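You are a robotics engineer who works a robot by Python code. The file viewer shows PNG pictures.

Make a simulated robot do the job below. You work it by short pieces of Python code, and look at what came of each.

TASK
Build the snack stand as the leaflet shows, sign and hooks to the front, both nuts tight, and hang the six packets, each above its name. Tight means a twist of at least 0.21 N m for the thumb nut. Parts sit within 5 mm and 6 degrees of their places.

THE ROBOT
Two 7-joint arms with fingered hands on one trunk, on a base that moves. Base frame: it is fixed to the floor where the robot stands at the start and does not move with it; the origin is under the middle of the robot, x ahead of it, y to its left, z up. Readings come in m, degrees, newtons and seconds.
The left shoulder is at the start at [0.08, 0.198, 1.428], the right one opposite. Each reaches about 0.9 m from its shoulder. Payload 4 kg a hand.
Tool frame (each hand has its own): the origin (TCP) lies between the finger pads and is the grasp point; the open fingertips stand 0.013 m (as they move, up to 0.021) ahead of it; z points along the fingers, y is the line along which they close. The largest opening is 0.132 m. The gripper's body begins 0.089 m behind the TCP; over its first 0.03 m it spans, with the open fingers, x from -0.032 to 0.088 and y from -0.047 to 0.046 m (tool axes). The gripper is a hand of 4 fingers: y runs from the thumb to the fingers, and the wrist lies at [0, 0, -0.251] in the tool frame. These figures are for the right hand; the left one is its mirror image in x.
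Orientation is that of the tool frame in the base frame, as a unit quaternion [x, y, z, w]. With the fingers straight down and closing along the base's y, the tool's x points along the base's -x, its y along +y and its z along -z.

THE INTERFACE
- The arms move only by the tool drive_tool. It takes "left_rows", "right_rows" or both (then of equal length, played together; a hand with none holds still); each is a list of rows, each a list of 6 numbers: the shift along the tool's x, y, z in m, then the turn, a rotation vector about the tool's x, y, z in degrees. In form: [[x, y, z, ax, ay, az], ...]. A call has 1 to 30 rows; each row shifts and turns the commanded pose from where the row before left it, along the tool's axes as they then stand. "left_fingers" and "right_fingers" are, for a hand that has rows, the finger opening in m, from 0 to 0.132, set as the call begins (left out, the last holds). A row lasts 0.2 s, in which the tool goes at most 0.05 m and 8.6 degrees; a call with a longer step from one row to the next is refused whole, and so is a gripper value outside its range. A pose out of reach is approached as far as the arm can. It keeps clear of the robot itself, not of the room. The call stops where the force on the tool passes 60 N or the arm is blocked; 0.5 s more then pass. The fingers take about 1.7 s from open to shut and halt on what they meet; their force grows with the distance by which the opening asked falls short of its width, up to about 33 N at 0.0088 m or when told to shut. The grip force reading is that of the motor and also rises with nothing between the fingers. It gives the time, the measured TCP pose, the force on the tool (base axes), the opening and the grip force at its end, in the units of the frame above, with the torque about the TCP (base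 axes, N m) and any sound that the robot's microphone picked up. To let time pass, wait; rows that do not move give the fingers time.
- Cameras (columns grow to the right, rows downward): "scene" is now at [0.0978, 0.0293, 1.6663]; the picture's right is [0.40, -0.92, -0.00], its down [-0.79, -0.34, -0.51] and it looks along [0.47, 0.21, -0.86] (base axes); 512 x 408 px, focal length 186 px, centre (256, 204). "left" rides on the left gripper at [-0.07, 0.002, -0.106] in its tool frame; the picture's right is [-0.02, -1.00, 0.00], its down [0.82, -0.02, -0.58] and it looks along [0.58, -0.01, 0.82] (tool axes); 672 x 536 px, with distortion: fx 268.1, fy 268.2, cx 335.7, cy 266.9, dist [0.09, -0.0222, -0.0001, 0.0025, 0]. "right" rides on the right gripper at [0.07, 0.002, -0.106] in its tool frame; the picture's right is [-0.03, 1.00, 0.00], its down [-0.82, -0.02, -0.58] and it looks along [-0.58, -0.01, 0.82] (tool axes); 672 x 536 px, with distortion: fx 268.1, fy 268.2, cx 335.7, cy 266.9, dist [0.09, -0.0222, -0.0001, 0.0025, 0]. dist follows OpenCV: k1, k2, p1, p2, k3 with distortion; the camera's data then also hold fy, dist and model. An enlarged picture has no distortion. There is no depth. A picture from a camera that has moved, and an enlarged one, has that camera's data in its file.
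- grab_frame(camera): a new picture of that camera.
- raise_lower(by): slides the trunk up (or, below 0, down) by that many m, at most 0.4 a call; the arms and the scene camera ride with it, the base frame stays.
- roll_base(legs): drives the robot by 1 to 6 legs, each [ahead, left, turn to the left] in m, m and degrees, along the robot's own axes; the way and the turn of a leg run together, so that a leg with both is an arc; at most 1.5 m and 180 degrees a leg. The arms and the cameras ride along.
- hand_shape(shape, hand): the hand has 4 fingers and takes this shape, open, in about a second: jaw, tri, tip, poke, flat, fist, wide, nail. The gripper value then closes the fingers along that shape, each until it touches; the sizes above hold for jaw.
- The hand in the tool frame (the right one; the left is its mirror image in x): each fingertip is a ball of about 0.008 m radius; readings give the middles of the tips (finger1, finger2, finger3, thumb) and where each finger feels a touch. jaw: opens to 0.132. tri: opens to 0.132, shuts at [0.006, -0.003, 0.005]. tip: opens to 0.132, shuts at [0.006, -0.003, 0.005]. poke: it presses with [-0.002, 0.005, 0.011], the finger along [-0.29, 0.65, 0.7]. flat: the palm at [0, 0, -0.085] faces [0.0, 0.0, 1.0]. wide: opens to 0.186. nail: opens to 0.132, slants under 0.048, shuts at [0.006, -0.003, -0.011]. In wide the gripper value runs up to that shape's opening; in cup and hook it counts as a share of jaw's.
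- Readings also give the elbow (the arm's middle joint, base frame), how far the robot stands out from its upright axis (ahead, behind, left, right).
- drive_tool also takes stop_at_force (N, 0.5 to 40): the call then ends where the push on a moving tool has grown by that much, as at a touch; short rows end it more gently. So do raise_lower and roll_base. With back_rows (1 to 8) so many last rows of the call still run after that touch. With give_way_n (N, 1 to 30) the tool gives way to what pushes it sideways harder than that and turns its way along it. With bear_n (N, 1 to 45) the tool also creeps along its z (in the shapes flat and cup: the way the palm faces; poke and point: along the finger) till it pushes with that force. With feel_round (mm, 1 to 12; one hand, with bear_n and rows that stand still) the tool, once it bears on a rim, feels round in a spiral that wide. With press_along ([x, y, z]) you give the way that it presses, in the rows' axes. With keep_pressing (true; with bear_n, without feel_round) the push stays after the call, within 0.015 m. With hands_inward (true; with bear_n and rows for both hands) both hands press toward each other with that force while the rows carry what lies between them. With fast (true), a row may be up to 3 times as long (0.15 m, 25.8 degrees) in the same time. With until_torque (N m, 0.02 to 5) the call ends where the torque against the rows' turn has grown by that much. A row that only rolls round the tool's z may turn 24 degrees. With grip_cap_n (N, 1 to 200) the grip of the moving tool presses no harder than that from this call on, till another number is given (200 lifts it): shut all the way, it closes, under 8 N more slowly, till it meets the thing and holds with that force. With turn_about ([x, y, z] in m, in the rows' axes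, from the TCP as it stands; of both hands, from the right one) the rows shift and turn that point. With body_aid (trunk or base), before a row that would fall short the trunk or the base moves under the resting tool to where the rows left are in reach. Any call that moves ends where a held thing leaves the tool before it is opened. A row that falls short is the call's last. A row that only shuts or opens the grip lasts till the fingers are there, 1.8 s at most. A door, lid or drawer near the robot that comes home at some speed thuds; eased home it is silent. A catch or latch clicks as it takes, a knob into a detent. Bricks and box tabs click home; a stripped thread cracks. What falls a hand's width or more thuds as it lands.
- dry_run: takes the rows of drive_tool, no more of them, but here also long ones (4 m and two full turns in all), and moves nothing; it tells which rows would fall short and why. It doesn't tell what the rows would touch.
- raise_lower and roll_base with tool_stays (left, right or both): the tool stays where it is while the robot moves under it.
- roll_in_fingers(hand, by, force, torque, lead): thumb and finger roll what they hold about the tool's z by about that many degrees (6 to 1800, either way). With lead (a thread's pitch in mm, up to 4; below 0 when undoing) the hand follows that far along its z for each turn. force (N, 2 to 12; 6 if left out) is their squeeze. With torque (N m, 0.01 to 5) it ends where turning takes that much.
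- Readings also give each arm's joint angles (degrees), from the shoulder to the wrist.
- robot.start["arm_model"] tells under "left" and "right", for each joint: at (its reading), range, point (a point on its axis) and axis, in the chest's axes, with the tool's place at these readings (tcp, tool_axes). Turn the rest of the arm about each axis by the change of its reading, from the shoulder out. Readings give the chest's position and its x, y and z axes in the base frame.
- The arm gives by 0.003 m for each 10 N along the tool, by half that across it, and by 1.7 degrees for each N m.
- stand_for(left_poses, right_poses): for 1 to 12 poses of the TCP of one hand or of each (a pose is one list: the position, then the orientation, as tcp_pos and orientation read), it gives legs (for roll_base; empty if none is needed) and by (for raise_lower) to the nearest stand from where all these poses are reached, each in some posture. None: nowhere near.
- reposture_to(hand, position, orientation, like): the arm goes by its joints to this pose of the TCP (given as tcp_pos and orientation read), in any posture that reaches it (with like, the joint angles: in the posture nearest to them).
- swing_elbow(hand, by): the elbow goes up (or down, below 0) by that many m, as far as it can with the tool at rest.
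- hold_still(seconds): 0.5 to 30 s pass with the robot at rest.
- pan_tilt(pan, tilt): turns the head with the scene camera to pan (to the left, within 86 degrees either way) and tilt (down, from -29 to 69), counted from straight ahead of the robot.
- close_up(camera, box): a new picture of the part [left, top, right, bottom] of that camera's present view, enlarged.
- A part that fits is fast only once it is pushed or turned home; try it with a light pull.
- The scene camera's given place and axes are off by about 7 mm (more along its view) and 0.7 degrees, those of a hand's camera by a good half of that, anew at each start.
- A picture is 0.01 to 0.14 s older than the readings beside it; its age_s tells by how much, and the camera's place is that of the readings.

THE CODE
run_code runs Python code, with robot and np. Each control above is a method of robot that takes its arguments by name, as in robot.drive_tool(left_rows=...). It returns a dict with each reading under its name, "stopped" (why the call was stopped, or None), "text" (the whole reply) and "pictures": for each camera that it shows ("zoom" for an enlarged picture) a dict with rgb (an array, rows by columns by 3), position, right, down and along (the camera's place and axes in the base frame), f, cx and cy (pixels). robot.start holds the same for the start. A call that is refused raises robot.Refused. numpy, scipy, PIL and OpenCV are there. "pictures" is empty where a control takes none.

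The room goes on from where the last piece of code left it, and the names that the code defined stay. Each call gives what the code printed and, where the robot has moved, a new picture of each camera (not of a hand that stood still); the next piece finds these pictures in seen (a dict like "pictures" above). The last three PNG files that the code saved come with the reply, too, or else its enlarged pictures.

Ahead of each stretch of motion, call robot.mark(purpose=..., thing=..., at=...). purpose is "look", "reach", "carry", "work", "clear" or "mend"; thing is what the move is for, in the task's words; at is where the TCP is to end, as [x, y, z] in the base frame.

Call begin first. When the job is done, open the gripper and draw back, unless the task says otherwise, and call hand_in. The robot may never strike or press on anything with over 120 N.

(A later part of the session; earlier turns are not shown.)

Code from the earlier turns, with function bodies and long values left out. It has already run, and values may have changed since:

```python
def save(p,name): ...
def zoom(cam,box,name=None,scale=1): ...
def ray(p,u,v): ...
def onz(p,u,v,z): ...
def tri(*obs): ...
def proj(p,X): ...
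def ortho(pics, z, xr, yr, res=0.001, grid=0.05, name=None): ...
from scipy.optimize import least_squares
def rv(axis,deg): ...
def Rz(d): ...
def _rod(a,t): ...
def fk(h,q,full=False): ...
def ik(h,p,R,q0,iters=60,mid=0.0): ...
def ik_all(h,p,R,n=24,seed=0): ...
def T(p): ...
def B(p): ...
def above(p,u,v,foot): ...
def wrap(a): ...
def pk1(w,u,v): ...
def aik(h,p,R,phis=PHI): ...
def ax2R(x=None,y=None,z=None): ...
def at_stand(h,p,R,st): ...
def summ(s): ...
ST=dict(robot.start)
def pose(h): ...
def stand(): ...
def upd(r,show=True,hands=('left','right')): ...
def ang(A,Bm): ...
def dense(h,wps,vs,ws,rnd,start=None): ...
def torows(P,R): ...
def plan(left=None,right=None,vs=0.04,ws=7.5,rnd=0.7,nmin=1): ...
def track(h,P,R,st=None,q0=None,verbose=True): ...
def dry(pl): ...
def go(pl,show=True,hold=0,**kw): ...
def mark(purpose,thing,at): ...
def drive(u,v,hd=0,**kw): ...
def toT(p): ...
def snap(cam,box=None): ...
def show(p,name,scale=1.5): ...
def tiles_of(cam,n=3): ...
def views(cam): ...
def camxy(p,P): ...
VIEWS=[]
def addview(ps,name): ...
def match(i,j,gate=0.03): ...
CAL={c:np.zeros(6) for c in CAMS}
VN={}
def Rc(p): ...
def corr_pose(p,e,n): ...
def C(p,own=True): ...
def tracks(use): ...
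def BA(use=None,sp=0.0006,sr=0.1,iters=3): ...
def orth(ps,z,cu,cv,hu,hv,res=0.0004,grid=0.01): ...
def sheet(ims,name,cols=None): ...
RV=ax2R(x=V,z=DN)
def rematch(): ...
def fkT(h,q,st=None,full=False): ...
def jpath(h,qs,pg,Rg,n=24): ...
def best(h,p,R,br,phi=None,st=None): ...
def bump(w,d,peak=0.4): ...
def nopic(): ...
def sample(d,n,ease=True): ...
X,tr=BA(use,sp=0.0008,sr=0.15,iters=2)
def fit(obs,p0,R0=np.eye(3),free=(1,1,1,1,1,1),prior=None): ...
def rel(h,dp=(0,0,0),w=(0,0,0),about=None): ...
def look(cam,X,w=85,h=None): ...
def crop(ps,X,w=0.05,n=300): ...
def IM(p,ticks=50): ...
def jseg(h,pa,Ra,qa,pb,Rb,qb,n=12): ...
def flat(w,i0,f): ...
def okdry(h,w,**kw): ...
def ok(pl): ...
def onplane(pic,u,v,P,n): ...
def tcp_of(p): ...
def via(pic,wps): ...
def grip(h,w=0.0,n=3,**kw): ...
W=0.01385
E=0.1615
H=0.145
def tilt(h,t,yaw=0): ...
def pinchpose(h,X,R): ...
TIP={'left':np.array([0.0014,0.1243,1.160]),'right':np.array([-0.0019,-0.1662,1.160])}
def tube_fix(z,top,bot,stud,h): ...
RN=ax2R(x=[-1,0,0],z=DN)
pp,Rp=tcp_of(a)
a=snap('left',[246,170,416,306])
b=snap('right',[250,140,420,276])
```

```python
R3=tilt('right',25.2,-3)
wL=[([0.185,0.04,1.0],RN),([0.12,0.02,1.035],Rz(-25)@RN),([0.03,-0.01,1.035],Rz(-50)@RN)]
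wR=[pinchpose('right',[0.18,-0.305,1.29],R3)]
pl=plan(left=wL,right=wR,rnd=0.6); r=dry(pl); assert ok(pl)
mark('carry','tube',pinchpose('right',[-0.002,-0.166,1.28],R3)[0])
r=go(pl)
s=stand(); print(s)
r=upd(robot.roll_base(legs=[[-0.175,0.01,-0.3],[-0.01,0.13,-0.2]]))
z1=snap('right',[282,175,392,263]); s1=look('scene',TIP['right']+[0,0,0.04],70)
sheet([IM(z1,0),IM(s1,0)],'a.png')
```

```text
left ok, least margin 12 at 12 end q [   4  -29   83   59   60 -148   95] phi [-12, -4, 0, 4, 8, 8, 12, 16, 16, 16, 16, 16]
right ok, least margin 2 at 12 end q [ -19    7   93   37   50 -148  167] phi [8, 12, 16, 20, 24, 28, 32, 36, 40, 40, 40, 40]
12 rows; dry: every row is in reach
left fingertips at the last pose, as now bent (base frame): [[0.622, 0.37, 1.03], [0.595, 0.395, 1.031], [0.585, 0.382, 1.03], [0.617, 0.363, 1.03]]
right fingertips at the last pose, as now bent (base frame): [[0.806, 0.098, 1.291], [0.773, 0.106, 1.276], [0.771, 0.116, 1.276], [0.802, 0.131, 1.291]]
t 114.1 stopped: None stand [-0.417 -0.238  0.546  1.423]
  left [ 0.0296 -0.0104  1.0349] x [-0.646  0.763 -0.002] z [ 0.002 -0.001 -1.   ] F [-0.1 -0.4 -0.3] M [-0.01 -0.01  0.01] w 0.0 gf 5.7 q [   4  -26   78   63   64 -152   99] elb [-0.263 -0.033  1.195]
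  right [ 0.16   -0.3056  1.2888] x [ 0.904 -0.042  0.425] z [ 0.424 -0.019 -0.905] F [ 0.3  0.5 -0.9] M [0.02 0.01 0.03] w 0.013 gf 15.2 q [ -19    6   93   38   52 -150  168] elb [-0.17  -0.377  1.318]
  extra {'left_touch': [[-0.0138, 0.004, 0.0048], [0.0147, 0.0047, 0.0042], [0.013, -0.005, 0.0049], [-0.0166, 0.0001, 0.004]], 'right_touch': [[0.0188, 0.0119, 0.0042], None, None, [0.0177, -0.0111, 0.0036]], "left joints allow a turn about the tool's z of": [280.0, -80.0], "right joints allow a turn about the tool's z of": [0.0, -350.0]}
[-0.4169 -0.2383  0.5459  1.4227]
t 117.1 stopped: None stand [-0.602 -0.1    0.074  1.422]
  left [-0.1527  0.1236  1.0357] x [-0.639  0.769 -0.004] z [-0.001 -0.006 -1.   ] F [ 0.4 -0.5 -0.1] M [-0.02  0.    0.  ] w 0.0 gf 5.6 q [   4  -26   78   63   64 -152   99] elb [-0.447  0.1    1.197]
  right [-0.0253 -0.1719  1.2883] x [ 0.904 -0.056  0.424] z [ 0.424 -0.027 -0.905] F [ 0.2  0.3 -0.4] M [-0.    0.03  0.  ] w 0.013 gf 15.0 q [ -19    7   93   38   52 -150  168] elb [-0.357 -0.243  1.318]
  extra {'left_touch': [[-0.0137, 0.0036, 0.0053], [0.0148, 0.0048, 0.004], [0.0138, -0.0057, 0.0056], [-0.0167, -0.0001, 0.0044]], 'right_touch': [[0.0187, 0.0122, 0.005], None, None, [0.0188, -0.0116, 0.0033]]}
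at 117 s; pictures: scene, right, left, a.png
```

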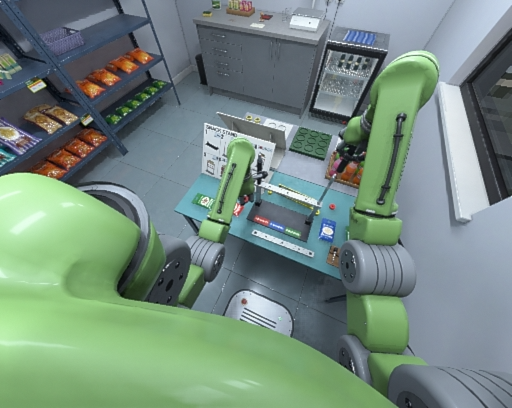

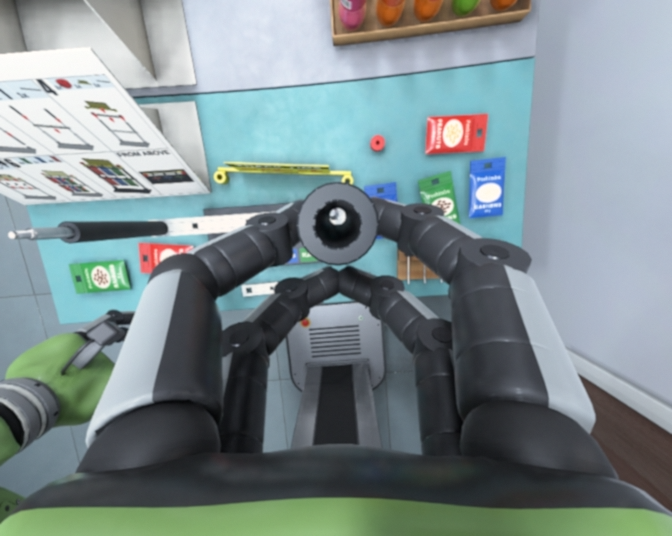

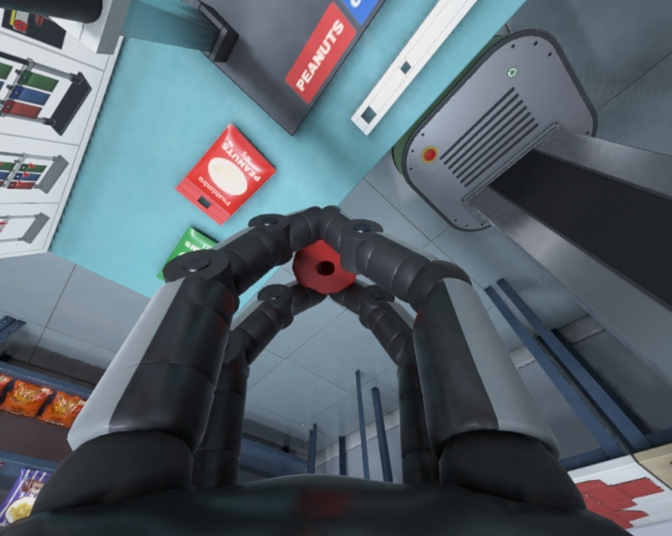

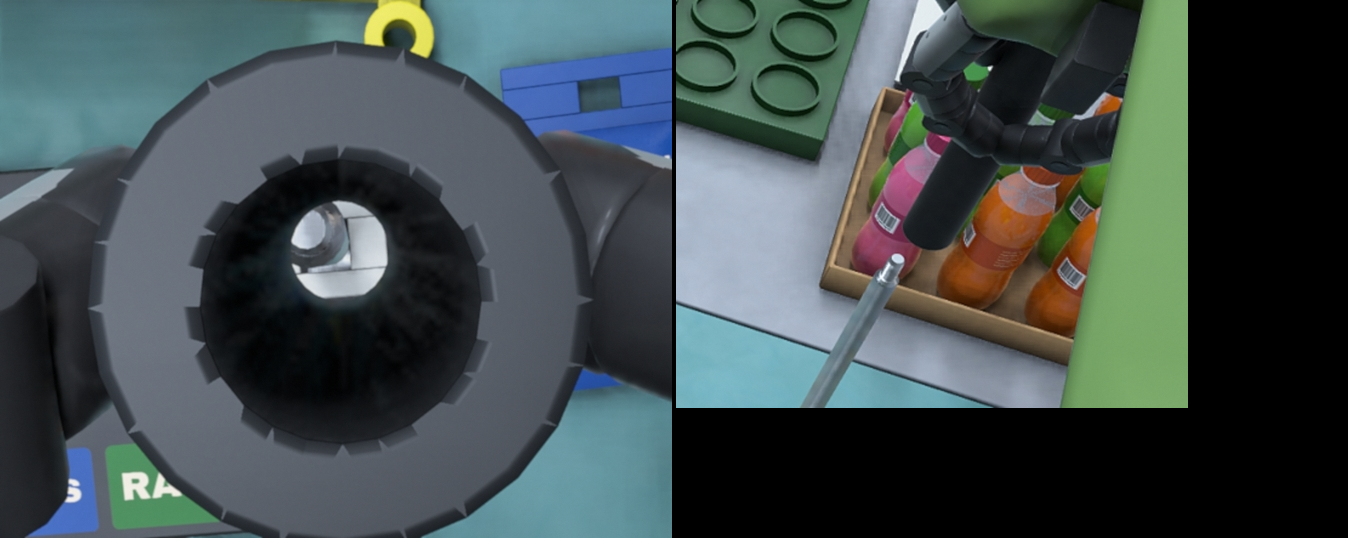

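```python
d,w,b=tube_fix(z1,(341,300),(339,250),(308,228),'right')
ab=pose('right')[0]+b
mark('carry','tube',pinchpose('right',[-0.002,-0.166,1.17],R3)[0])
pl=plan(right=[rel('right',d+[0,0,-0.02],w,ab)],left=[([-0.15,0.32,1.05],RV)],nmin=6); assert ok(pl)
r=go(pl)
z1=snap('right',[282,175,392,263]); show(z1,'a.png',1)
```

```text
top [-0.0103 -0.1723  1.3361] bottom [-0.0069 -0.1712  1.1871] stud [-0.003  -0.1666  1.16  ] turn [-0.4042  1.305   0.    ]
t 119.3 stopped: None stand [-0.602 -0.103  0.062  1.424]
  left [-0.1513  0.3173  1.0505] x [-0.001  1.     0.004] z [ 0.002  0.004 -1.   ] F [-0.7 -0.3 -0.6] M [ 0.02 -0.02 -0.01] w 0.0 gf 6.0 q [  31   -6   63   60   69 -158   38] elb [-0.401  0.169  1.195]
  right [-0.0192 -0.1666  1.2699] x [ 0.912 -0.054  0.407] z [ 0.406 -0.03  -0.913] F [ 0.1  0.2 -0.9] M [ 0.02  0.01 -0.01] w 0.0127 gf 14.8 q [ -19    7   89   39   49 -147  166] elb [-0.35  -0.241  1.31 ]
  extra {'left_touch': [[-0.0154, 0.0041, 0.0051], [0.0151, 0.0047, 0.0037], [0.0143, -0.0048, 0.0047], [-0.0153, -0.0002, 0.0036]], 'right_touch': [[0.0196, 0.0116, 0.0057], None, None, [0.0183, -0.0116, 0.0043]], "left joints allow a turn about the tool's z of": [210.0, -150.0], "right joints allow a turn about the tool's z of": [10.0, -350.0]}
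at 119 s; pictures: scene, right, left, a.png
```

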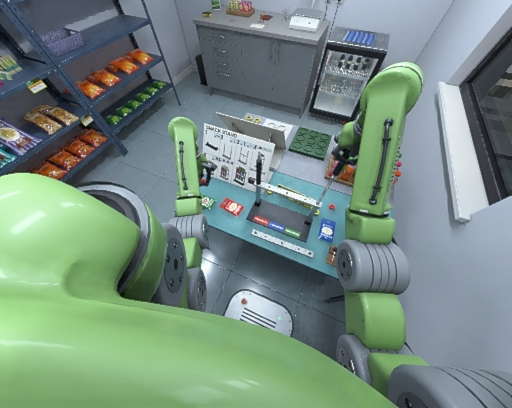

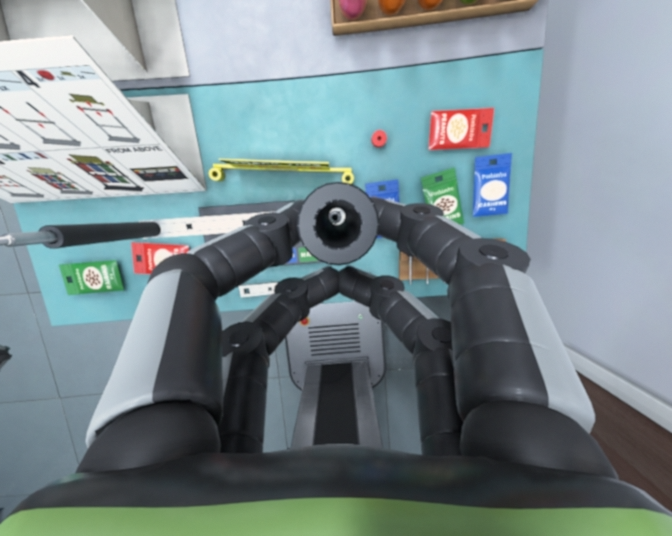

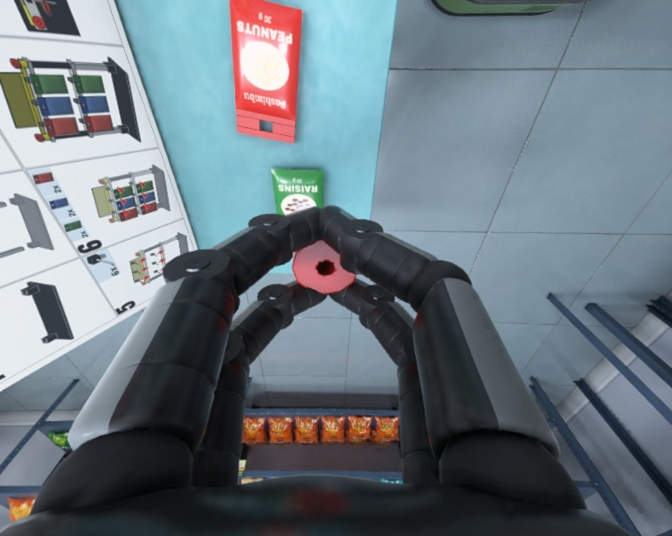

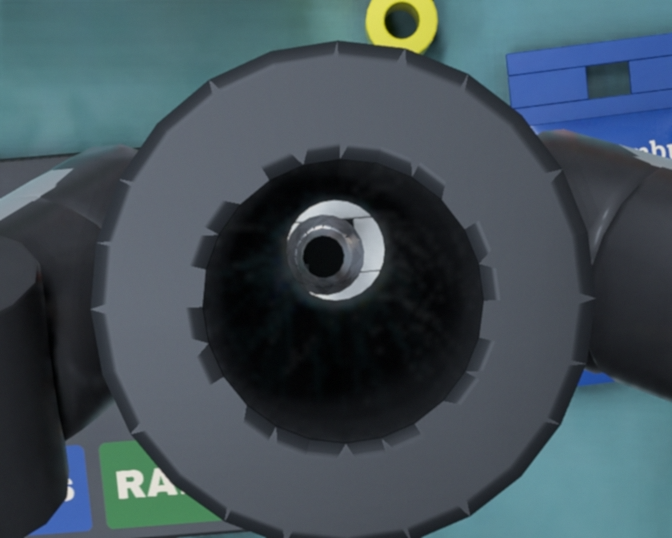

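```python
d,w,b=tube_fix(z1,(343,300),(336,250),(323,257),'right')
ab=pose('right')[0]+b
mark('work','tube',pinchpose('right',[-0.002,-0.166,1.063],R3)[0])
pl=plan(right=[rel('right',d+[0,0,-0.002],w,ab),rel('right',d+[0,0,-0.04],w,ab)],vs=0.005,rnd=0); assert ok(pl)
r=go(pl,stop_at_force=3)
if not r['stopped']:
    z=pose('right')[0][2]
    pl=plan(right=[rel('right',[-0.0005,0,1.078-z])],vs=0.018); assert ok(pl)
    r=go(pl)
    r=go(plan(right=[rel('right',[0,0,-0.025])],vs=0.004),stop_at_force=3)
s1=look('scene',TIP['right']+[0,0,-0.1],100); show(s1,'a.png',1.2)
```

```text
top [-0.0024 -0.1683  1.3179] bottom [-0.002  -0.1678  1.1689] stud [-0.0029 -0.1658  1.16  ] turn [-0.1893  0.1714  0.    ]
t 121.7 stopped: None stand [-0.602 -0.103  0.062  1.424]
  right [-0.0202 -0.1649  1.2281] x [ 0.915 -0.053  0.4  ] z [ 0.398 -0.035 -0.917] F [ 0.1  0.3 -0.3] M [0.   0.01 0.04] w 0.0128 gf 15.1 q [ -20    2   85   44   44 -141  163] elb [-0.359 -0.243  1.285]
  extra {'left_touch': [[-0.0151, 0.0036, 0.0042], [0.0153, 0.005, 0.004], [0.014, -0.0047, 0.005], [-0.0158, 0.0004, 0.0038]], 'right_touch': [[0.0198, 0.0119, 0.0051], None, None, [0.0183, -0.0108, 0.0041]], "right joints allow a turn about the tool's z of": [10.0, -350.0]}
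t 124.2 stopped: None stand [-0.603 -0.103  0.062  1.422]
  right [-0.0186 -0.1652  1.0798] x [ 0.914 -0.054  0.401] z [ 0.4   -0.033 -0.916] F [-0.1 -0.5 -0.9] M [0.06 0.04 0.01] w 0.0128 gf 15.2 q [ -20   -8   69   56   29 -117  150] elb [-0.392 -0.254  1.204]
  extra {'left_touch': [[-0.0153, 0.0036, 0.0055], [0.0152, 0.0058, 0.0046], [0.0138, -0.0059, 0.0053], [-0.0166, 0.0006, 0.0041]], 'right_touch': [[0.0191, 0.0122, 0.0055], None, None, [0.018, -0.0108, 0.0046]], "right joints allow a turn about the tool's z of": [20.0, -330.0]}
t 126.1 stopped: stopped in row 7 (right hand): the force on the tool changed by as much as was asked; the commanded pose now lies on the row's line, as far along as the tool got stand [-0.603 -0.103  0.062  1.422]
  right [-0.0197 -0.1645  1.0623] x [ 0.914 -0.052  0.403] z [ 0.402 -0.033 -0.915] F [ 0.6 -0.3  1.2] M [ 0.02 -0.02 -0.02] w 0.0139 gf 15.1 q [ -20  -10   68   56   28 -114  148] elb [-0.402 -0.252  1.2  ]
  extra {'left_touch': [[-0.0149, 0.0035, 0.0057], [0.0157, 0.0053, 0.0042], [0.014, -0.0042, 0.0056], [-0.0158, -0.0003, 0.0042]], 'right_touch': [[0.0195, 0.0112, 0.0046], None, None, [0.018, -0.0113, 0.004]], "right joints allow a turn about the tool's z of": [20.0, -330.0], 'stopped in row 7 (right hand)': "the force on the tool changed by as much as was asked; the commanded pose now lies on the row's line, as far along as the tool got"}
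at 126 s; pictures: scene, right, a.png
```

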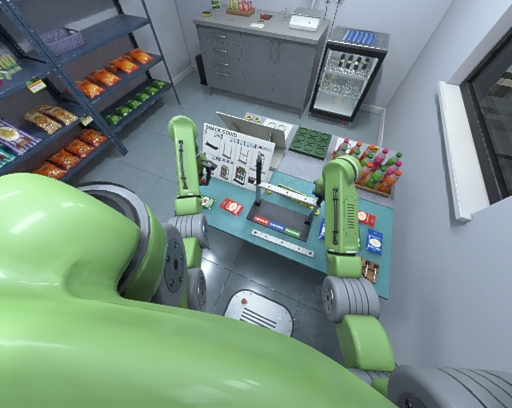

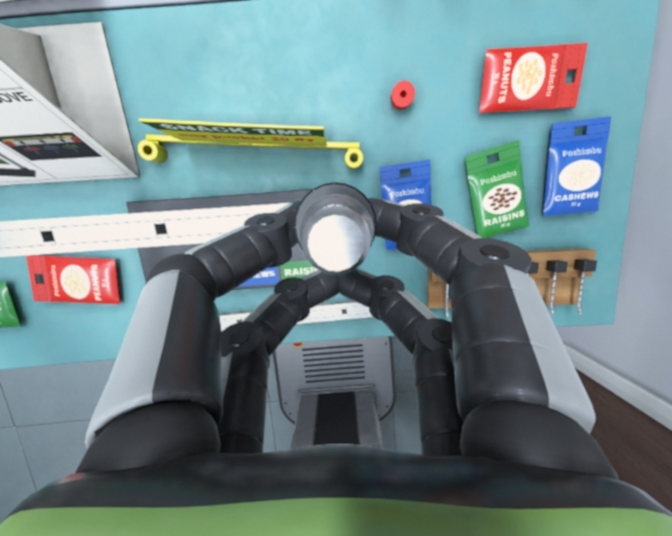

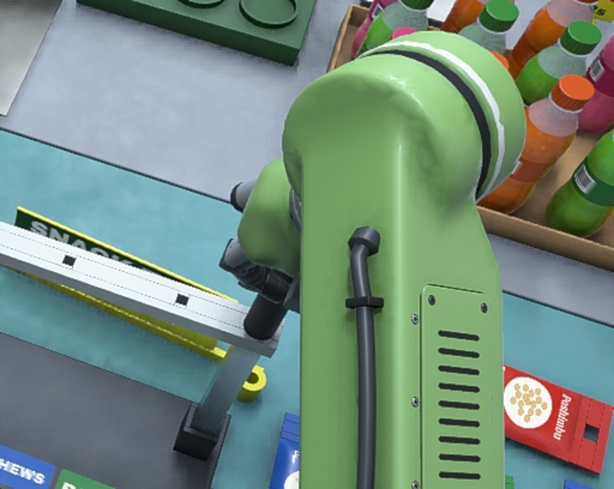

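```python
mark('clear','tube',[-0.09,-0.165,1.062])
r=grip('right',0.042,n=2,grip_cap_n=200)
p,R=pose('right'); RA=Rz(0.61)@RV
pl=plan(right=[(p+[-0.075,0,-0.005],R),([-0.15,-0.12,0.97],tilt('right',12,45)),([-0.165,-0.0752,0.82],RA)],rnd=0.6); r=dry(pl); assert ok(pl)
mark('reach','rail',[-0.165,-0.0752,0.7655]); r=go(pl)
pic=snap('right'); t=[pic]+[snap('right',[240,y,440,y+160]) for y in(0,150,300)]
print(tcp_of(pic))
sheet([orth(t,0.7645,-0.165,-0.11,0.025,0.135,0.00022)],'a.png',1)
```

```text
t 127.7 stopped: None stand [-0.603 -0.103  0.062  1.422]
  right [-0.0202 -0.1644  1.0622] x [ 0.914 -0.054  0.401] z [ 0.4   -0.033 -0.916] F [ 0.2 -1.  -0.4] M [ 0.02 -0.    0.  ] w 0.0413 gf 0.1 q [ -20  -10   68   56   28 -114  148] elb [-0.402 -0.252  1.2  ]
  extra {'left_mean force': [0.16, -0.04, -0.1], 'left_touch': [[-0.0147, 0.0037, 0.0054], [0.0149, 0.0045, 0.0038], [0.0143, -0.0054, 0.0052], [-0.0159, -0.0004, 0.0037]], 'right_mean force': [0.04, -0.05, 0.54], "right joints allow a turn about the tool's z of": [20.0, -330.0]}
right ok, least margin 20 at 2 end q [ -32    0   35   50   32 -102   63] phi [20, 20, 20, 20, 20, 20, 20, 16, 16, 12, 8, 4, 0, -4, -8, -12, -12]
17 rows; dry: every row is in reach
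right fingertips at the last pose, as now bent (base frame): [[0.449, 0.301, 0.814], [0.455, 0.265, 0.814], [0.399, 0.254, 0.814], [0.392, 0.29, 0.814]]
t 131.5 stopped: None stand [-0.603 -0.102  0.062  1.417]
  right [-0.1662 -0.0752  0.8196] x [-0.009  1.    -0.005] z [-0.003 -0.005 -1.   ] F [ 1.   0.6 -0.2] M [-0.   -0.01  0.  ] w 0.0413 gf 0.0 q [ -32   -2   40   47   31 -102   64] elb [-0.421 -0.237  1.14 ]
  extra {'left_touch': [[-0.0155, 0.0041, 0.0046], [0.015, 0.0045, 0.0045], [0.0149, -0.0055, 0.0042], [-0.0156, -0.0002, 0.0044]], "right joints allow a turn about the tool's z of": [110.0, -230.0]}
(array([-0.1674, -0.0751,  0.8195]), array([[-0.0063,  1.    , -0.0038],
       [ 0.9999,  0.0063, -0.0082],
       [-0.0082, -0.0038, -1.    ]]))
at 132 s; pictures: scene, right, a.png
```

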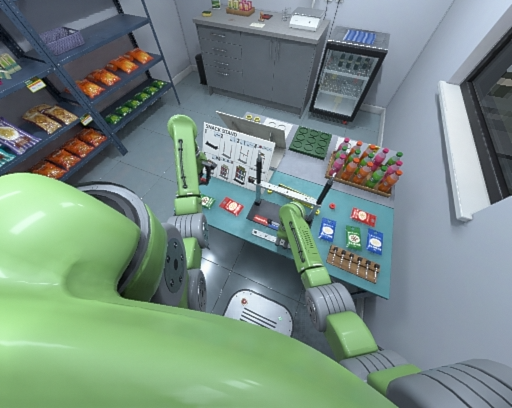

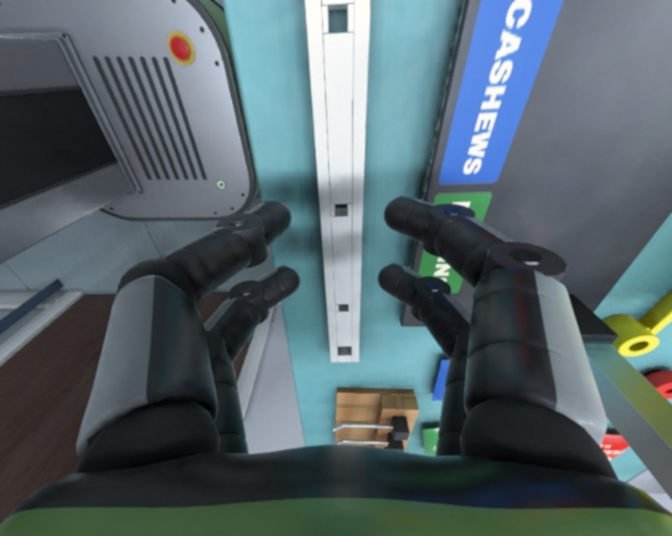

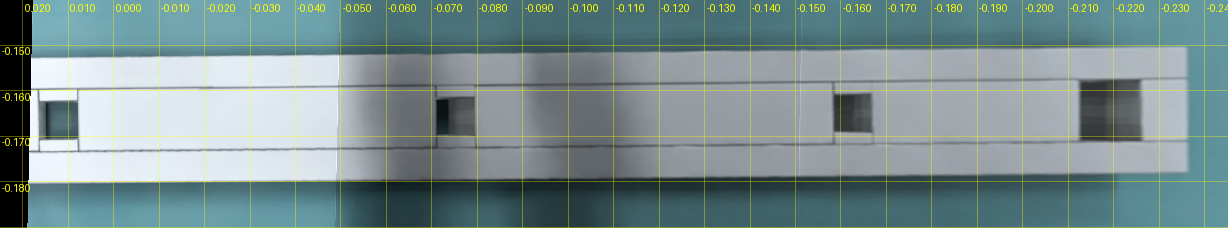

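```python
RA=Rz(0.55)@RV
pl=plan(right=via(pic,[([-0.1657,-0.0752,0.785],RA),([-0.1657,-0.0752,0.7655],RA)]),vs=0.012,rnd=0.3); assert ok(pl)
r=go(pl)
a=snap('right',[236,130,436,330])
pp,Rp=tcp_of(a); print(pp)
r=grip('right',n=5); print(ST['right_fingertips'])
b=snap('right',[236,130,436,330]); sheet([IM(a,0),IM(b,0)],'a.png')
```

```text
t 133.0 stopped: None stand [-0.603 -0.103  0.062  1.417]
  right [-0.1629 -0.0754  0.7648] x [-0.017  1.     0.006] z [ 0.     0.006 -1.   ] F [0.1 0.4 0.8] M [ 0.01  0.01 -0.01] w 0.0413 gf 0.1 q [-32   5  30  40  26 -89  57] elb [-0.408 -0.229  1.132]
  extra {'left_touch': [[-0.0149, 0.0043, 0.005], [0.0148, 0.0044, 0.0045], [0.0144, -0.0051, 0.0048], [-0.0155, 0.0001, 0.0036]], "right joints allow a turn about the tool's z of": [120.0, -230.0]}
[-0.1645 -0.0758  0.7647]
t 135.0 stopped: None stand [-0.602 -0.103  0.062  1.417]
  right [-0.1628 -0.0753  0.7646] x [-0.017  1.     0.004] z [ 0.002  0.004 -1.   ] F [-0.3 -0.9  0.3] M [0.   0.01 0.  ] w 0.0245 gf 33.2 q [-32   5  30  40  26 -89  57] elb [-0.409 -0.228  1.13 ]
  extra {'left_mean force': [0.03, -0.04, -0.23], 'left_touch': [[-0.0142, 0.0037, 0.005], [0.0151, 0.0053, 0.0031], [0.0136, -0.0049, 0.0053], [-0.0163, -0.0007, 0.0042]], 'right_mean force': [0.01, -0.15, 0.09], 'right_touch': [[0.0171, 0.0148, 0.0039], [-0.0177, 0.0137, 0.0048], [-0.0189, -0.0139, 0.0043], [0.0188, -0.0128, 0.0035]], "right joints allow a turn about the tool's z of": [120.0, -230.0]}
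[[0.0178, 0.019, 0.0045], [-0.0178, 0.0192, 0.0056], [-0.0177, -0.0182, 0.0041], [0.0188, -0.0178, 0.0043]]
at 135 s; pictures: scene, right, a.png
```

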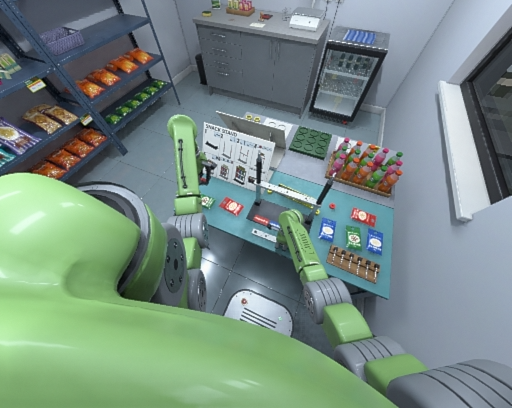

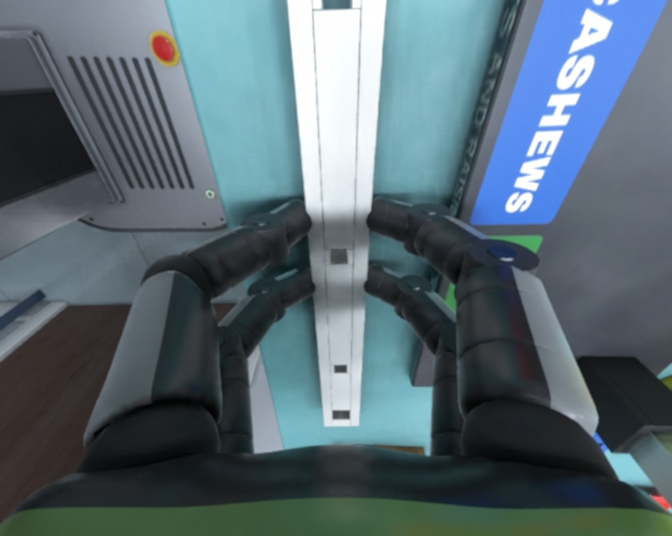

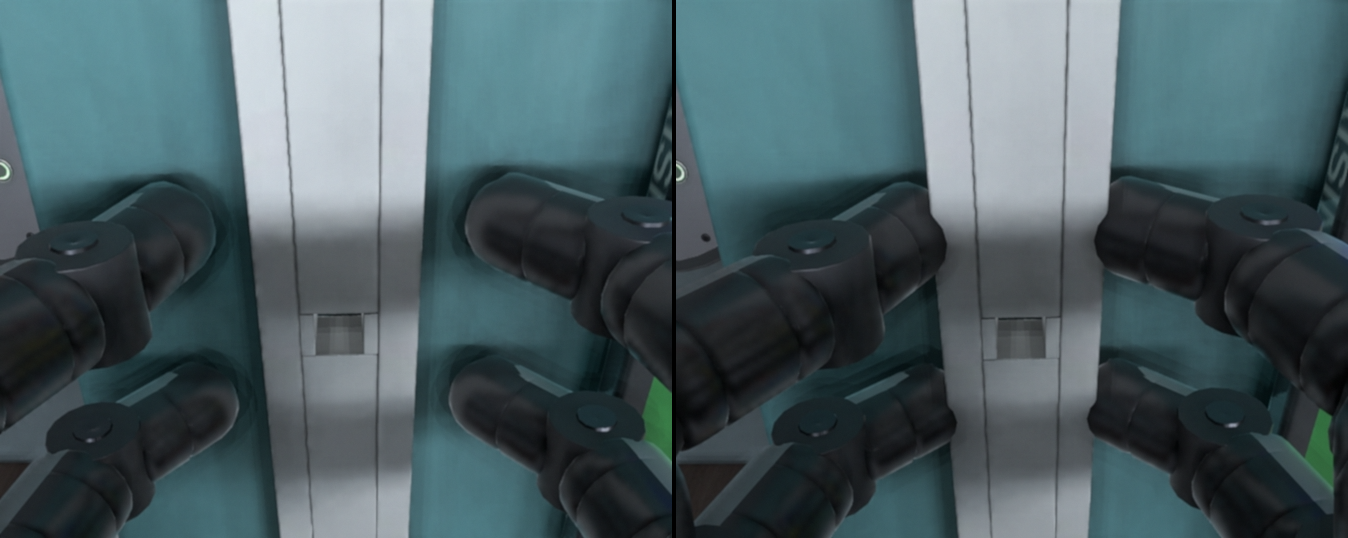

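```python
hi={k:look('scene',TIP[k],40) for k in TIP}
cs=[crop(hi[k],TIP[k]-[0,0,0.008],0.045) for k in('left','right')]
pp,Rp=tcp_of(b); t=[b]+[snap('right',[256,y,416,y+128]) for y in(0,200,330)]
sheet([IM(c) for c in cs],'a.png'); sheet([orth(t,pp[2]+0.0005,pp[0],pp[1]-0.04,0.022,0.13,0.0002)],'b.png',1); print(pp,Rp[:,0])
```

```text
[-0.1645 -0.0757  0.7646] [-0.0155  0.9999  0.0032]
at 135 s; pictures: a.png, b.png
```

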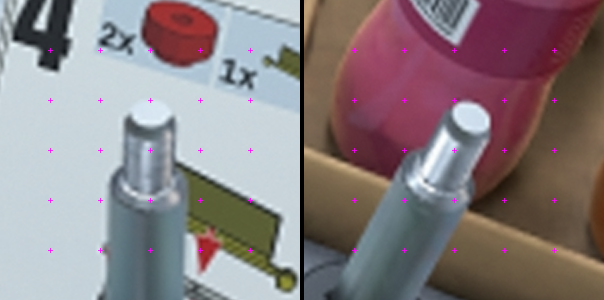

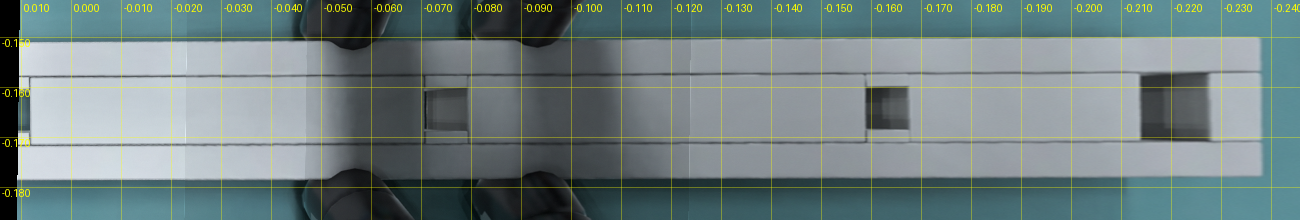

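```python
tl=onz(cs[0],150,113,1.160); tr_=onz(cs[1],166,116,1.160); print(tl,tr_)
yaw=np.degrees(np.arctan2(-(tl-tr_)[0],(tl-tr_)[1])); mid=(tl+tr_)/2; print(yaw,mid)
Rt=Rz(yaw-0.2)@Rp; tx,ty=mid[0],mid[1]-0.0007
pl=plan(right=via(b,[([-0.163,-0.072,0.83],None if 0 else Rp),([-0.125,-0.04,0.99],Rt),([-0.06,ty,1.197],Rt),([tx,ty,1.197],Rt),([tx,ty,1.179],Rt)]),rnd=0.4)
print(np.round(pl['right'][0][:,[0,2]],3).tolist()); r=dry(pl); assert ok(pl)
mark('carry','rail',[tx,ty,1.122]); r=go(pl)
hi={k:look('scene',TIP[k],40) for k in TIP}; pic=snap('right')
cl,cr=[crop(hi[k],TIP[k]+[0,0,0.005],0.06,450) for k in('left','right')]
sheet([IM(cl),IM(cr)],'a.png'); print(tcp_of(pic))
```

```text
[0.0009 0.1243 1.16  ] [-0.0019 -0.1659  1.16  ]
-0.5651393084437523 [-0.0005 -0.0208  1.16  ]
[[-0.163, 0.765], [-0.162, 0.786], [-0.161, 0.824], [-0.154, 0.862], [-0.145, 0.899], [-0.136, 0.936], [-0.127, 0.973], [-0.117, 1.009], [-0.106, 1.046], [-0.094, 1.083], [-0.083, 1.12], [-0.071, 1.157], [-0.056, 1.189], [-0.024, 1.197], [-0.003, 1.188], [0.001, 1.179]]
right ok, least margin 6 at 12 end q [ -28   51   39   23   60 -148   88] phi [-20, -12, -8, -4, 0, 4, 8, 12, 12, 16, 16, 16, 16, 16, 16]
15 rows; dry: every row is in reach
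right fingertips at the last pose, as now bent (base frame): [[0.592, 0.381, 1.176], [0.599, 0.345, 1.175], [0.562, 0.339, 1.176], [0.556, 0.375, 1.176]]
t 138.5 stopped: None stand [-0.602 -0.102  0.062  1.423]
  right [-0.0018 -0.0241  1.1798] x [-0.001  1.     0.007] z [ 0.002  0.007 -1.   ] F [ 0.  -0.4 -2.8] M [ 0.02 -0.   -0.03] w 0.0244 gf 33.2 q [ -28   48   46   16   56 -142   83] elb [-0.268 -0.164  1.362]
  extra {'left_touch': [[-0.0147, 0.0037, 0.0052], [0.0158, 0.0049, 0.0044], [0.0141, -0.0051, 0.0047], [-0.0168, 0.0001, 0.0042]], 'right_touch': [[0.0173, 0.0151, 0.004], [-0.0179, 0.0138, 0.0037], [-0.018, -0.0138, 0.0036], [0.0191, -0.013, 0.0039]], "right joints allow a turn about the tool's z of": [90.0, -270.0]}
(array([-0.0027, -0.0251,  1.1806]), array([[ 0.0003,  1.    ,  0.0022],
       [ 1.    , -0.0003,  0.0043],
       [ 0.0043,  0.0022, -1.    ]]))
at 138 s; pictures: scene, right, a.png
```

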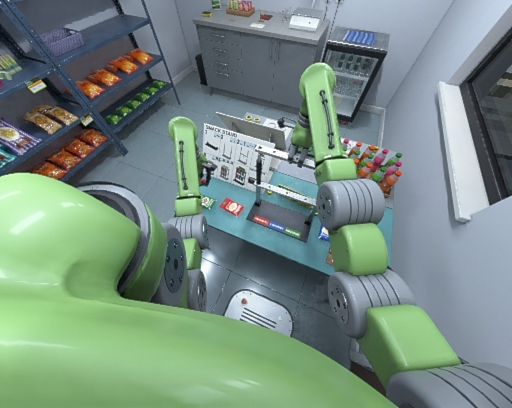

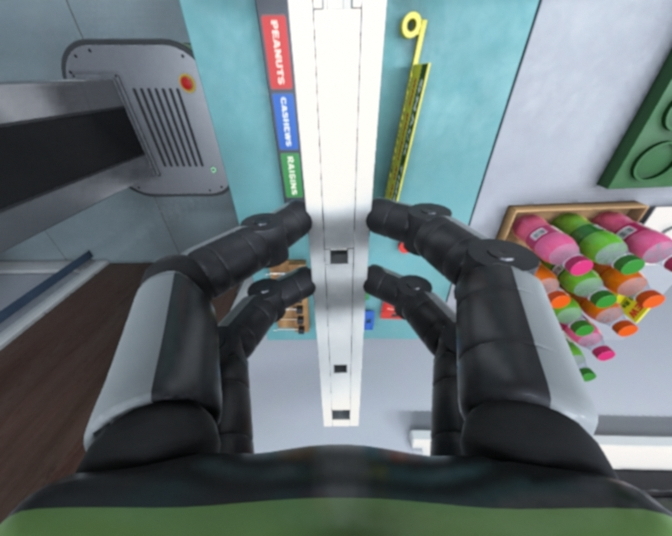

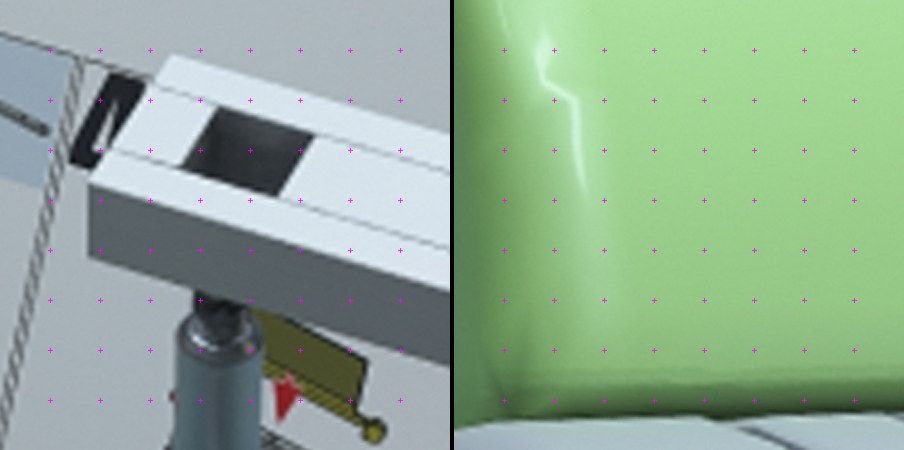

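```python
MAPX={}
for Xk,g in zip(X,tr):
    for o in g: MAPX[o]=Xk
def localize(ps,name='',sp=0.002,sr=0.3):
    addview(ps,name); i=len(VIEWS)-1; v=VIEWS[i]; pts={}
    for j in sorted(set(k[0] for k in MAPX)):
        for a,b_ in match(i,j,0.015):
            if (j,int(b_)) in MAPX: pts[a]=MAPX[j,int(b_)]
    VIEWS.pop(); k=np.array(list(pts)); P=np.array(list(pts.values())); p=ps[0]
    h=np.c_[v['xy'][k],np.ones(len(k))]; h/=np.linalg.norm(h,axis=1)[:,None]; sig=np.r_[[sp]*3,[np.radians(sr)]*3]
    def err(z):
        o,R=corr_pose(p,CAL[p['cam']],z*sig); return np.cross(P-o,h@R.T)
    z=np.zeros(6)
    for sc in(0.002,0.0006,0.0003):
        def res(z):
            e=err(z)/sc; n=np.linalg.norm(e,axis=1)[:,None]+1e-9; return np.r_[(e*np.sqrt(np.log1p(n*n))/n).ravel()*sc/0.0004,z]
        z=least_squares(res,z).x
    en=np.linalg.norm(err(z),axis=1); n=(en<0.0005).sum(); d=z*sig
    if n>=12: VN[p['key']]=d
    print('localize',p['cam'],n,'of',len(k),np.round(np.r_[d[:3]*1000,np.degrees(d[3:])],2))
    return ps
vr=localize(views('right')); vs_=localize(views('scene'))
pp,Rp2=tcp_of(vr[0]); Q=Rp2@Rp.T
cen=pp+Q@np.array([0,0.0007,0.0005]); dr=Q@Rz(0.2)@np.array([0,1,0.]); print('hand: holes',cen+H*dr,cen-H*dr)
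cl=crop(hi['left'],TIP['left']+[0,0,0.005],0.06,450)
a=0.0069
for z in(1.179,1.181):
    p,R=fit([(cl,218,106,[a,a,0]),(cl,316,135,[a,-a,0]),(cl,279,197,[-a,-a,0]),(cl,180,168,[-a,a,0])],[0,0.12,z],free=(1,1,0,0,0,1))
print('post',onz(cl,219,337,1.1435)); nopic()
```

```text
localize right 156 of 170 [-0.   -0.61 -0.75  0.    0.05  0.01]
localize scene 531 of 840 [-0.15  0.08  0.15 -0.01  0.02  0.01]
hand: holes [-0.0008  0.1215  1.1815] [-0.0043 -0.1684  1.1812]
  fit [0.0018 0.1215 1.179 ] rot [0.   0.   0.19] res mm [0.17 0.29 0.19 0.24]
  fit [-0.0003  0.1207  1.181 ] rot [0.   0.   0.19] res mm [0.17 0.3  0.2  0.26]
post [0.0019 0.1249 1.1435]
at 138 s; pictures: z.png
```

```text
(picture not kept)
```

```python
mark('work','rail',[tx,ty,1.122])
pl=plan(right=[rel('right',[0.002,0.0032,0],[0,0,0.15]),rel('right',[0.002,0.0032,-0.066],[0,0,0.15])],vs=0.005,rnd=0); assert ok(pl)
r=go(pl,stop_at_force=4)
s1=look('scene',TIP['left']-[0,0,0.03],50); z1=look('right',TIP['right']-[0,0,0.03],100)
sheet([IM(crop(s1,TIP['left']-[0,0,0.03],0.09,400),0),IM(z1,0)],'a.png')
```

```text
t 140.2 stopped: stopped in row 6 (right hand): the force on the tool changed by as much as was asked; the commanded pose now lies on the row's line, as far along as the tool got stand [-0.601 -0.101  0.062  1.42 ]
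  right [ 0.0041 -0.018   1.1668] x [-0.004  1.     0.025] z [ 0.005  0.025 -1.   ] F [-1.2  0.1  0.2] M [0.29 0.02 0.03] w 0.0245 gf 33.1 q [ -28   48   43   19   56 -141   83] elb [-0.266 -0.167  1.346]
  extra {'left_touch': [[-0.0149, 0.0045, 0.0038], [0.0152, 0.0048, 0.0041], [0.0141, -0.0051, 0.0055], [-0.0156, 0.0, 0.004]], 'right_touch': [[0.0184, 0.0137, 0.004], [-0.018, 0.0136, 0.0048], [-0.0179, -0.0145, 0.004], [0.0196, -0.0137, 0.0038]], "right joints allow a turn about the tool's z of": [90.0, -270.0], 'stopped in row 6 (right hand)': "the force on the tool changed by as much as was asked; the commanded pose now lies on the row's line, as far along as the tool got"}
at 140 s; pictures: scene, right, a.png
```

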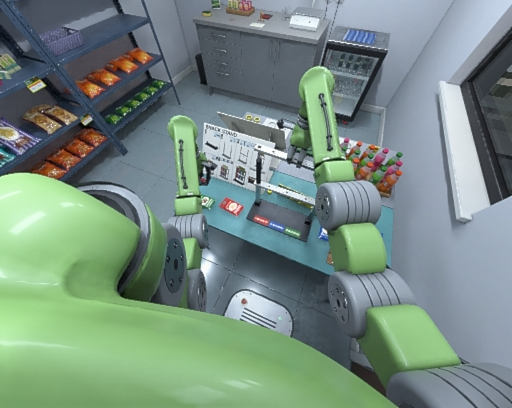

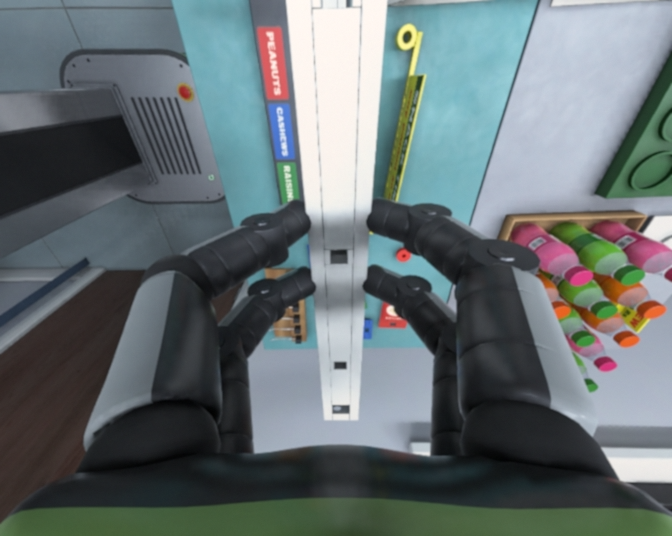

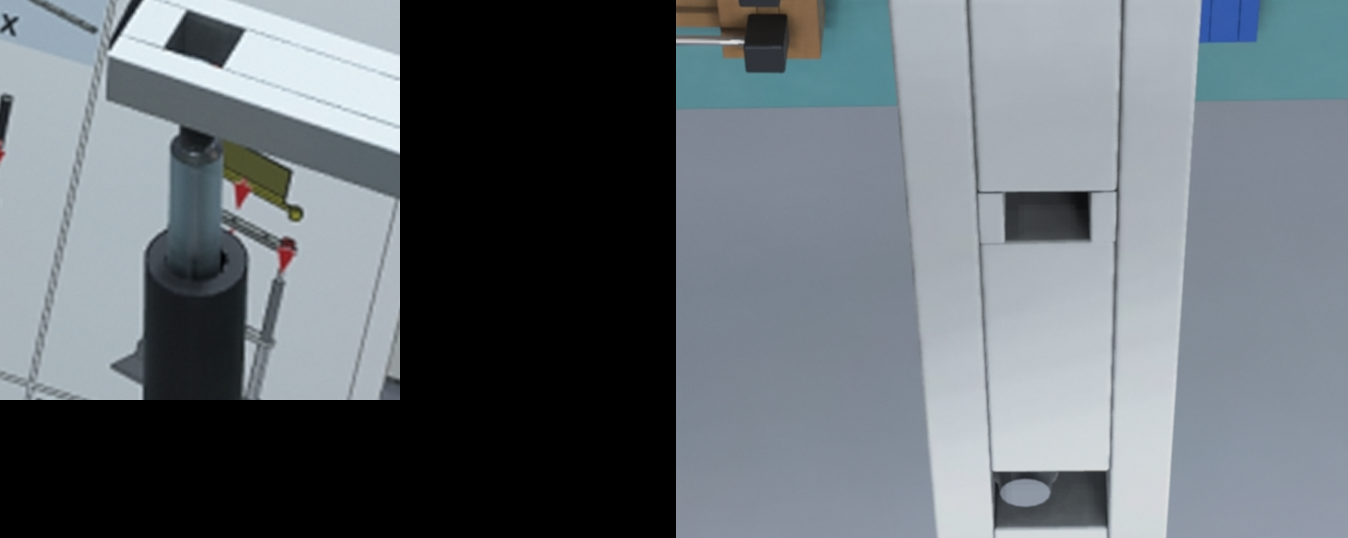

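```python
vr=localize(views('right')); vs_=localize(views('scene'))
c0=crop(s1,TIP['left']-[0,0,0.03],0.09,400)
s2=look('scene',TIP['left']+[0,0,0.01],40); cl=crop(s2,TIP['left']+[0,0,0.005],0.06,450)
s3=look('scene',[0,0.04,1.17],60); cm=crop(s3,[0,0.05,1.17],0.09,450)
z2=snap('right',[286,0,396,88]); z3=snap('right',[286,215,396,303])
sheet([IM(cl),IM(cm)],'a.png'); sheet([IM(z2),IM(z3)],'b.png')
```

```text
localize right 165 of 192 [-0.32 -0.14  0.54 -0.03 -0.1  -0.1 ]
localize scene 504 of 817 [-0.63  0.09 -0.02 -0.01  0.05  0.  ]
at 140 s; pictures: a.png, b.png
```

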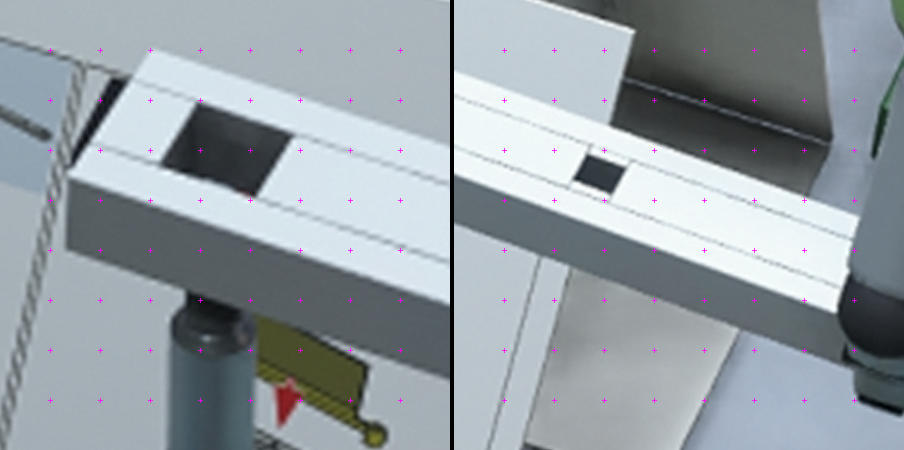

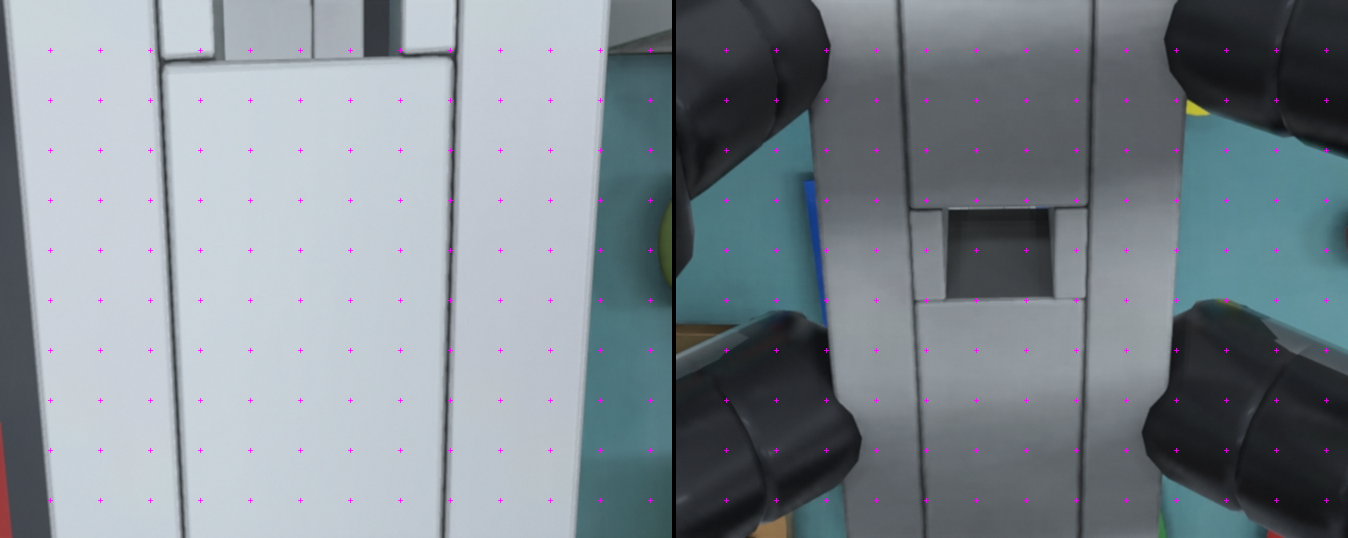

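```python
a=0.0069;b4=0.00435;G=0.088
obs=[(cl,197,103,[a,H+a,0]),(cl,295,136,[a,H-a,0]),(cl,257,197,[-a,H-a,0]),(cl,160,164,[-a,H+a,0]),(cl,152,50,[W,E,0]),(cl,67,177,[-W,E,0]),
(cm,146,173,[0,G,0]),(z2,161,63,[-a,G-b4,0]),(z2,456,53,[a,G-b4,0]),(z3,234,209,[-a,b4,0]),(z3,413,207,[a,b4,0]),(z3,239,300,[-a,-b4,0]),(z3,411,299,[a,-b4,0]),
(z1,302,192,[-a,-G+b4,0]),(z1,441,190,[a,-G+b4,0]),(z1,317,471,[-a,-H+a,0]),(z1,433,470,[a,-H+a,0]),(z1,319,528,[-a,-H-a,0]),(z1,431,527,[a,-H-a,0])]
p,R=fit(obs,[0,-0.02,1.167]); print('holes, underside',p+R@[0,H,-0.0135],p+R@[0,-H,-0.0135])
print('post L',onz(cl,212,331,1.1435),'tip R',onz(C(z1),349,492,1.160)); print(tcp_of(vr[0])[0]); nopic()
```

```text
fit [ 0.0035 -0.019   1.1686] rot [ 2.48  0.14 -0.66] res mm [0.27 0.32 0.32 0.3  0.22 0.52 0.25 0.06 0.14 0.08 0.14 0.09 0.17 0.07 0.09 0.16 0.17 0.14 0.24]
holes, underside [0.0052 0.1264 1.1613] [ 0.0019 -0.1633  1.1488]
post L [0.0027 0.1262 1.1435] tip R [-0.0013 -0.1662  1.16  ]
[ 0.0034 -0.0196  1.1687]
at 140 s; pictures: z.png
```

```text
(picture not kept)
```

```python
mark('mend','rail',[0.0,-0.021,1.15])
c=[0.0035,-0.019,1.1686]; c=pose('right')[0]
pl=plan(right=[rel('right',[0,0,0.003],[-0.4,0,0],c),rel('right',[-0.0034,-0.0005,0.003],[-0.6,0,0],c)],vs=0.002,rnd=0)
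r=go(pl,hold=1)
s2=look('scene',TIP['left']+[0,0,0.01],40); cl=crop(s2,TIP['left']+[0,0,0.005],0.06,450); z1=look('right',TIP['right']-[0,0,0.03],100)
sheet([IM(cl),IM(z1)],'a.png')
```

```text
t 142.3 stopped: None stand [-0.601 -0.102  0.062  1.421]
  right [-0.0014 -0.02    1.1732] x [-0.001  1.     0.005] z [ 0.006  0.005 -1.   ] F [ 0.7  0.3 -0.5] M [ 0.13 -0.    0.  ] w 0.0245 gf 32.8 q [ -28   48   45   18   56 -142   84] elb [-0.271 -0.163  1.35 ]
  extra {'left_touch': [[-0.0152, 0.0043, 0.0055], [0.0143, 0.0055, 0.0041], [0.0137, -0.0055, 0.0042], [-0.0157, 0.0003, 0.0042]], 'right_touch': [[0.0184, 0.0142, 0.0038], [-0.018, 0.0138, 0.0049], [-0.0171, -0.0139, 0.0042], [0.0182, -0.0135, 0.0036]], "right joints allow a turn about the tool's z of": [90.0, -270.0]}
at 142 s; pictures: scene, right, a.png
```

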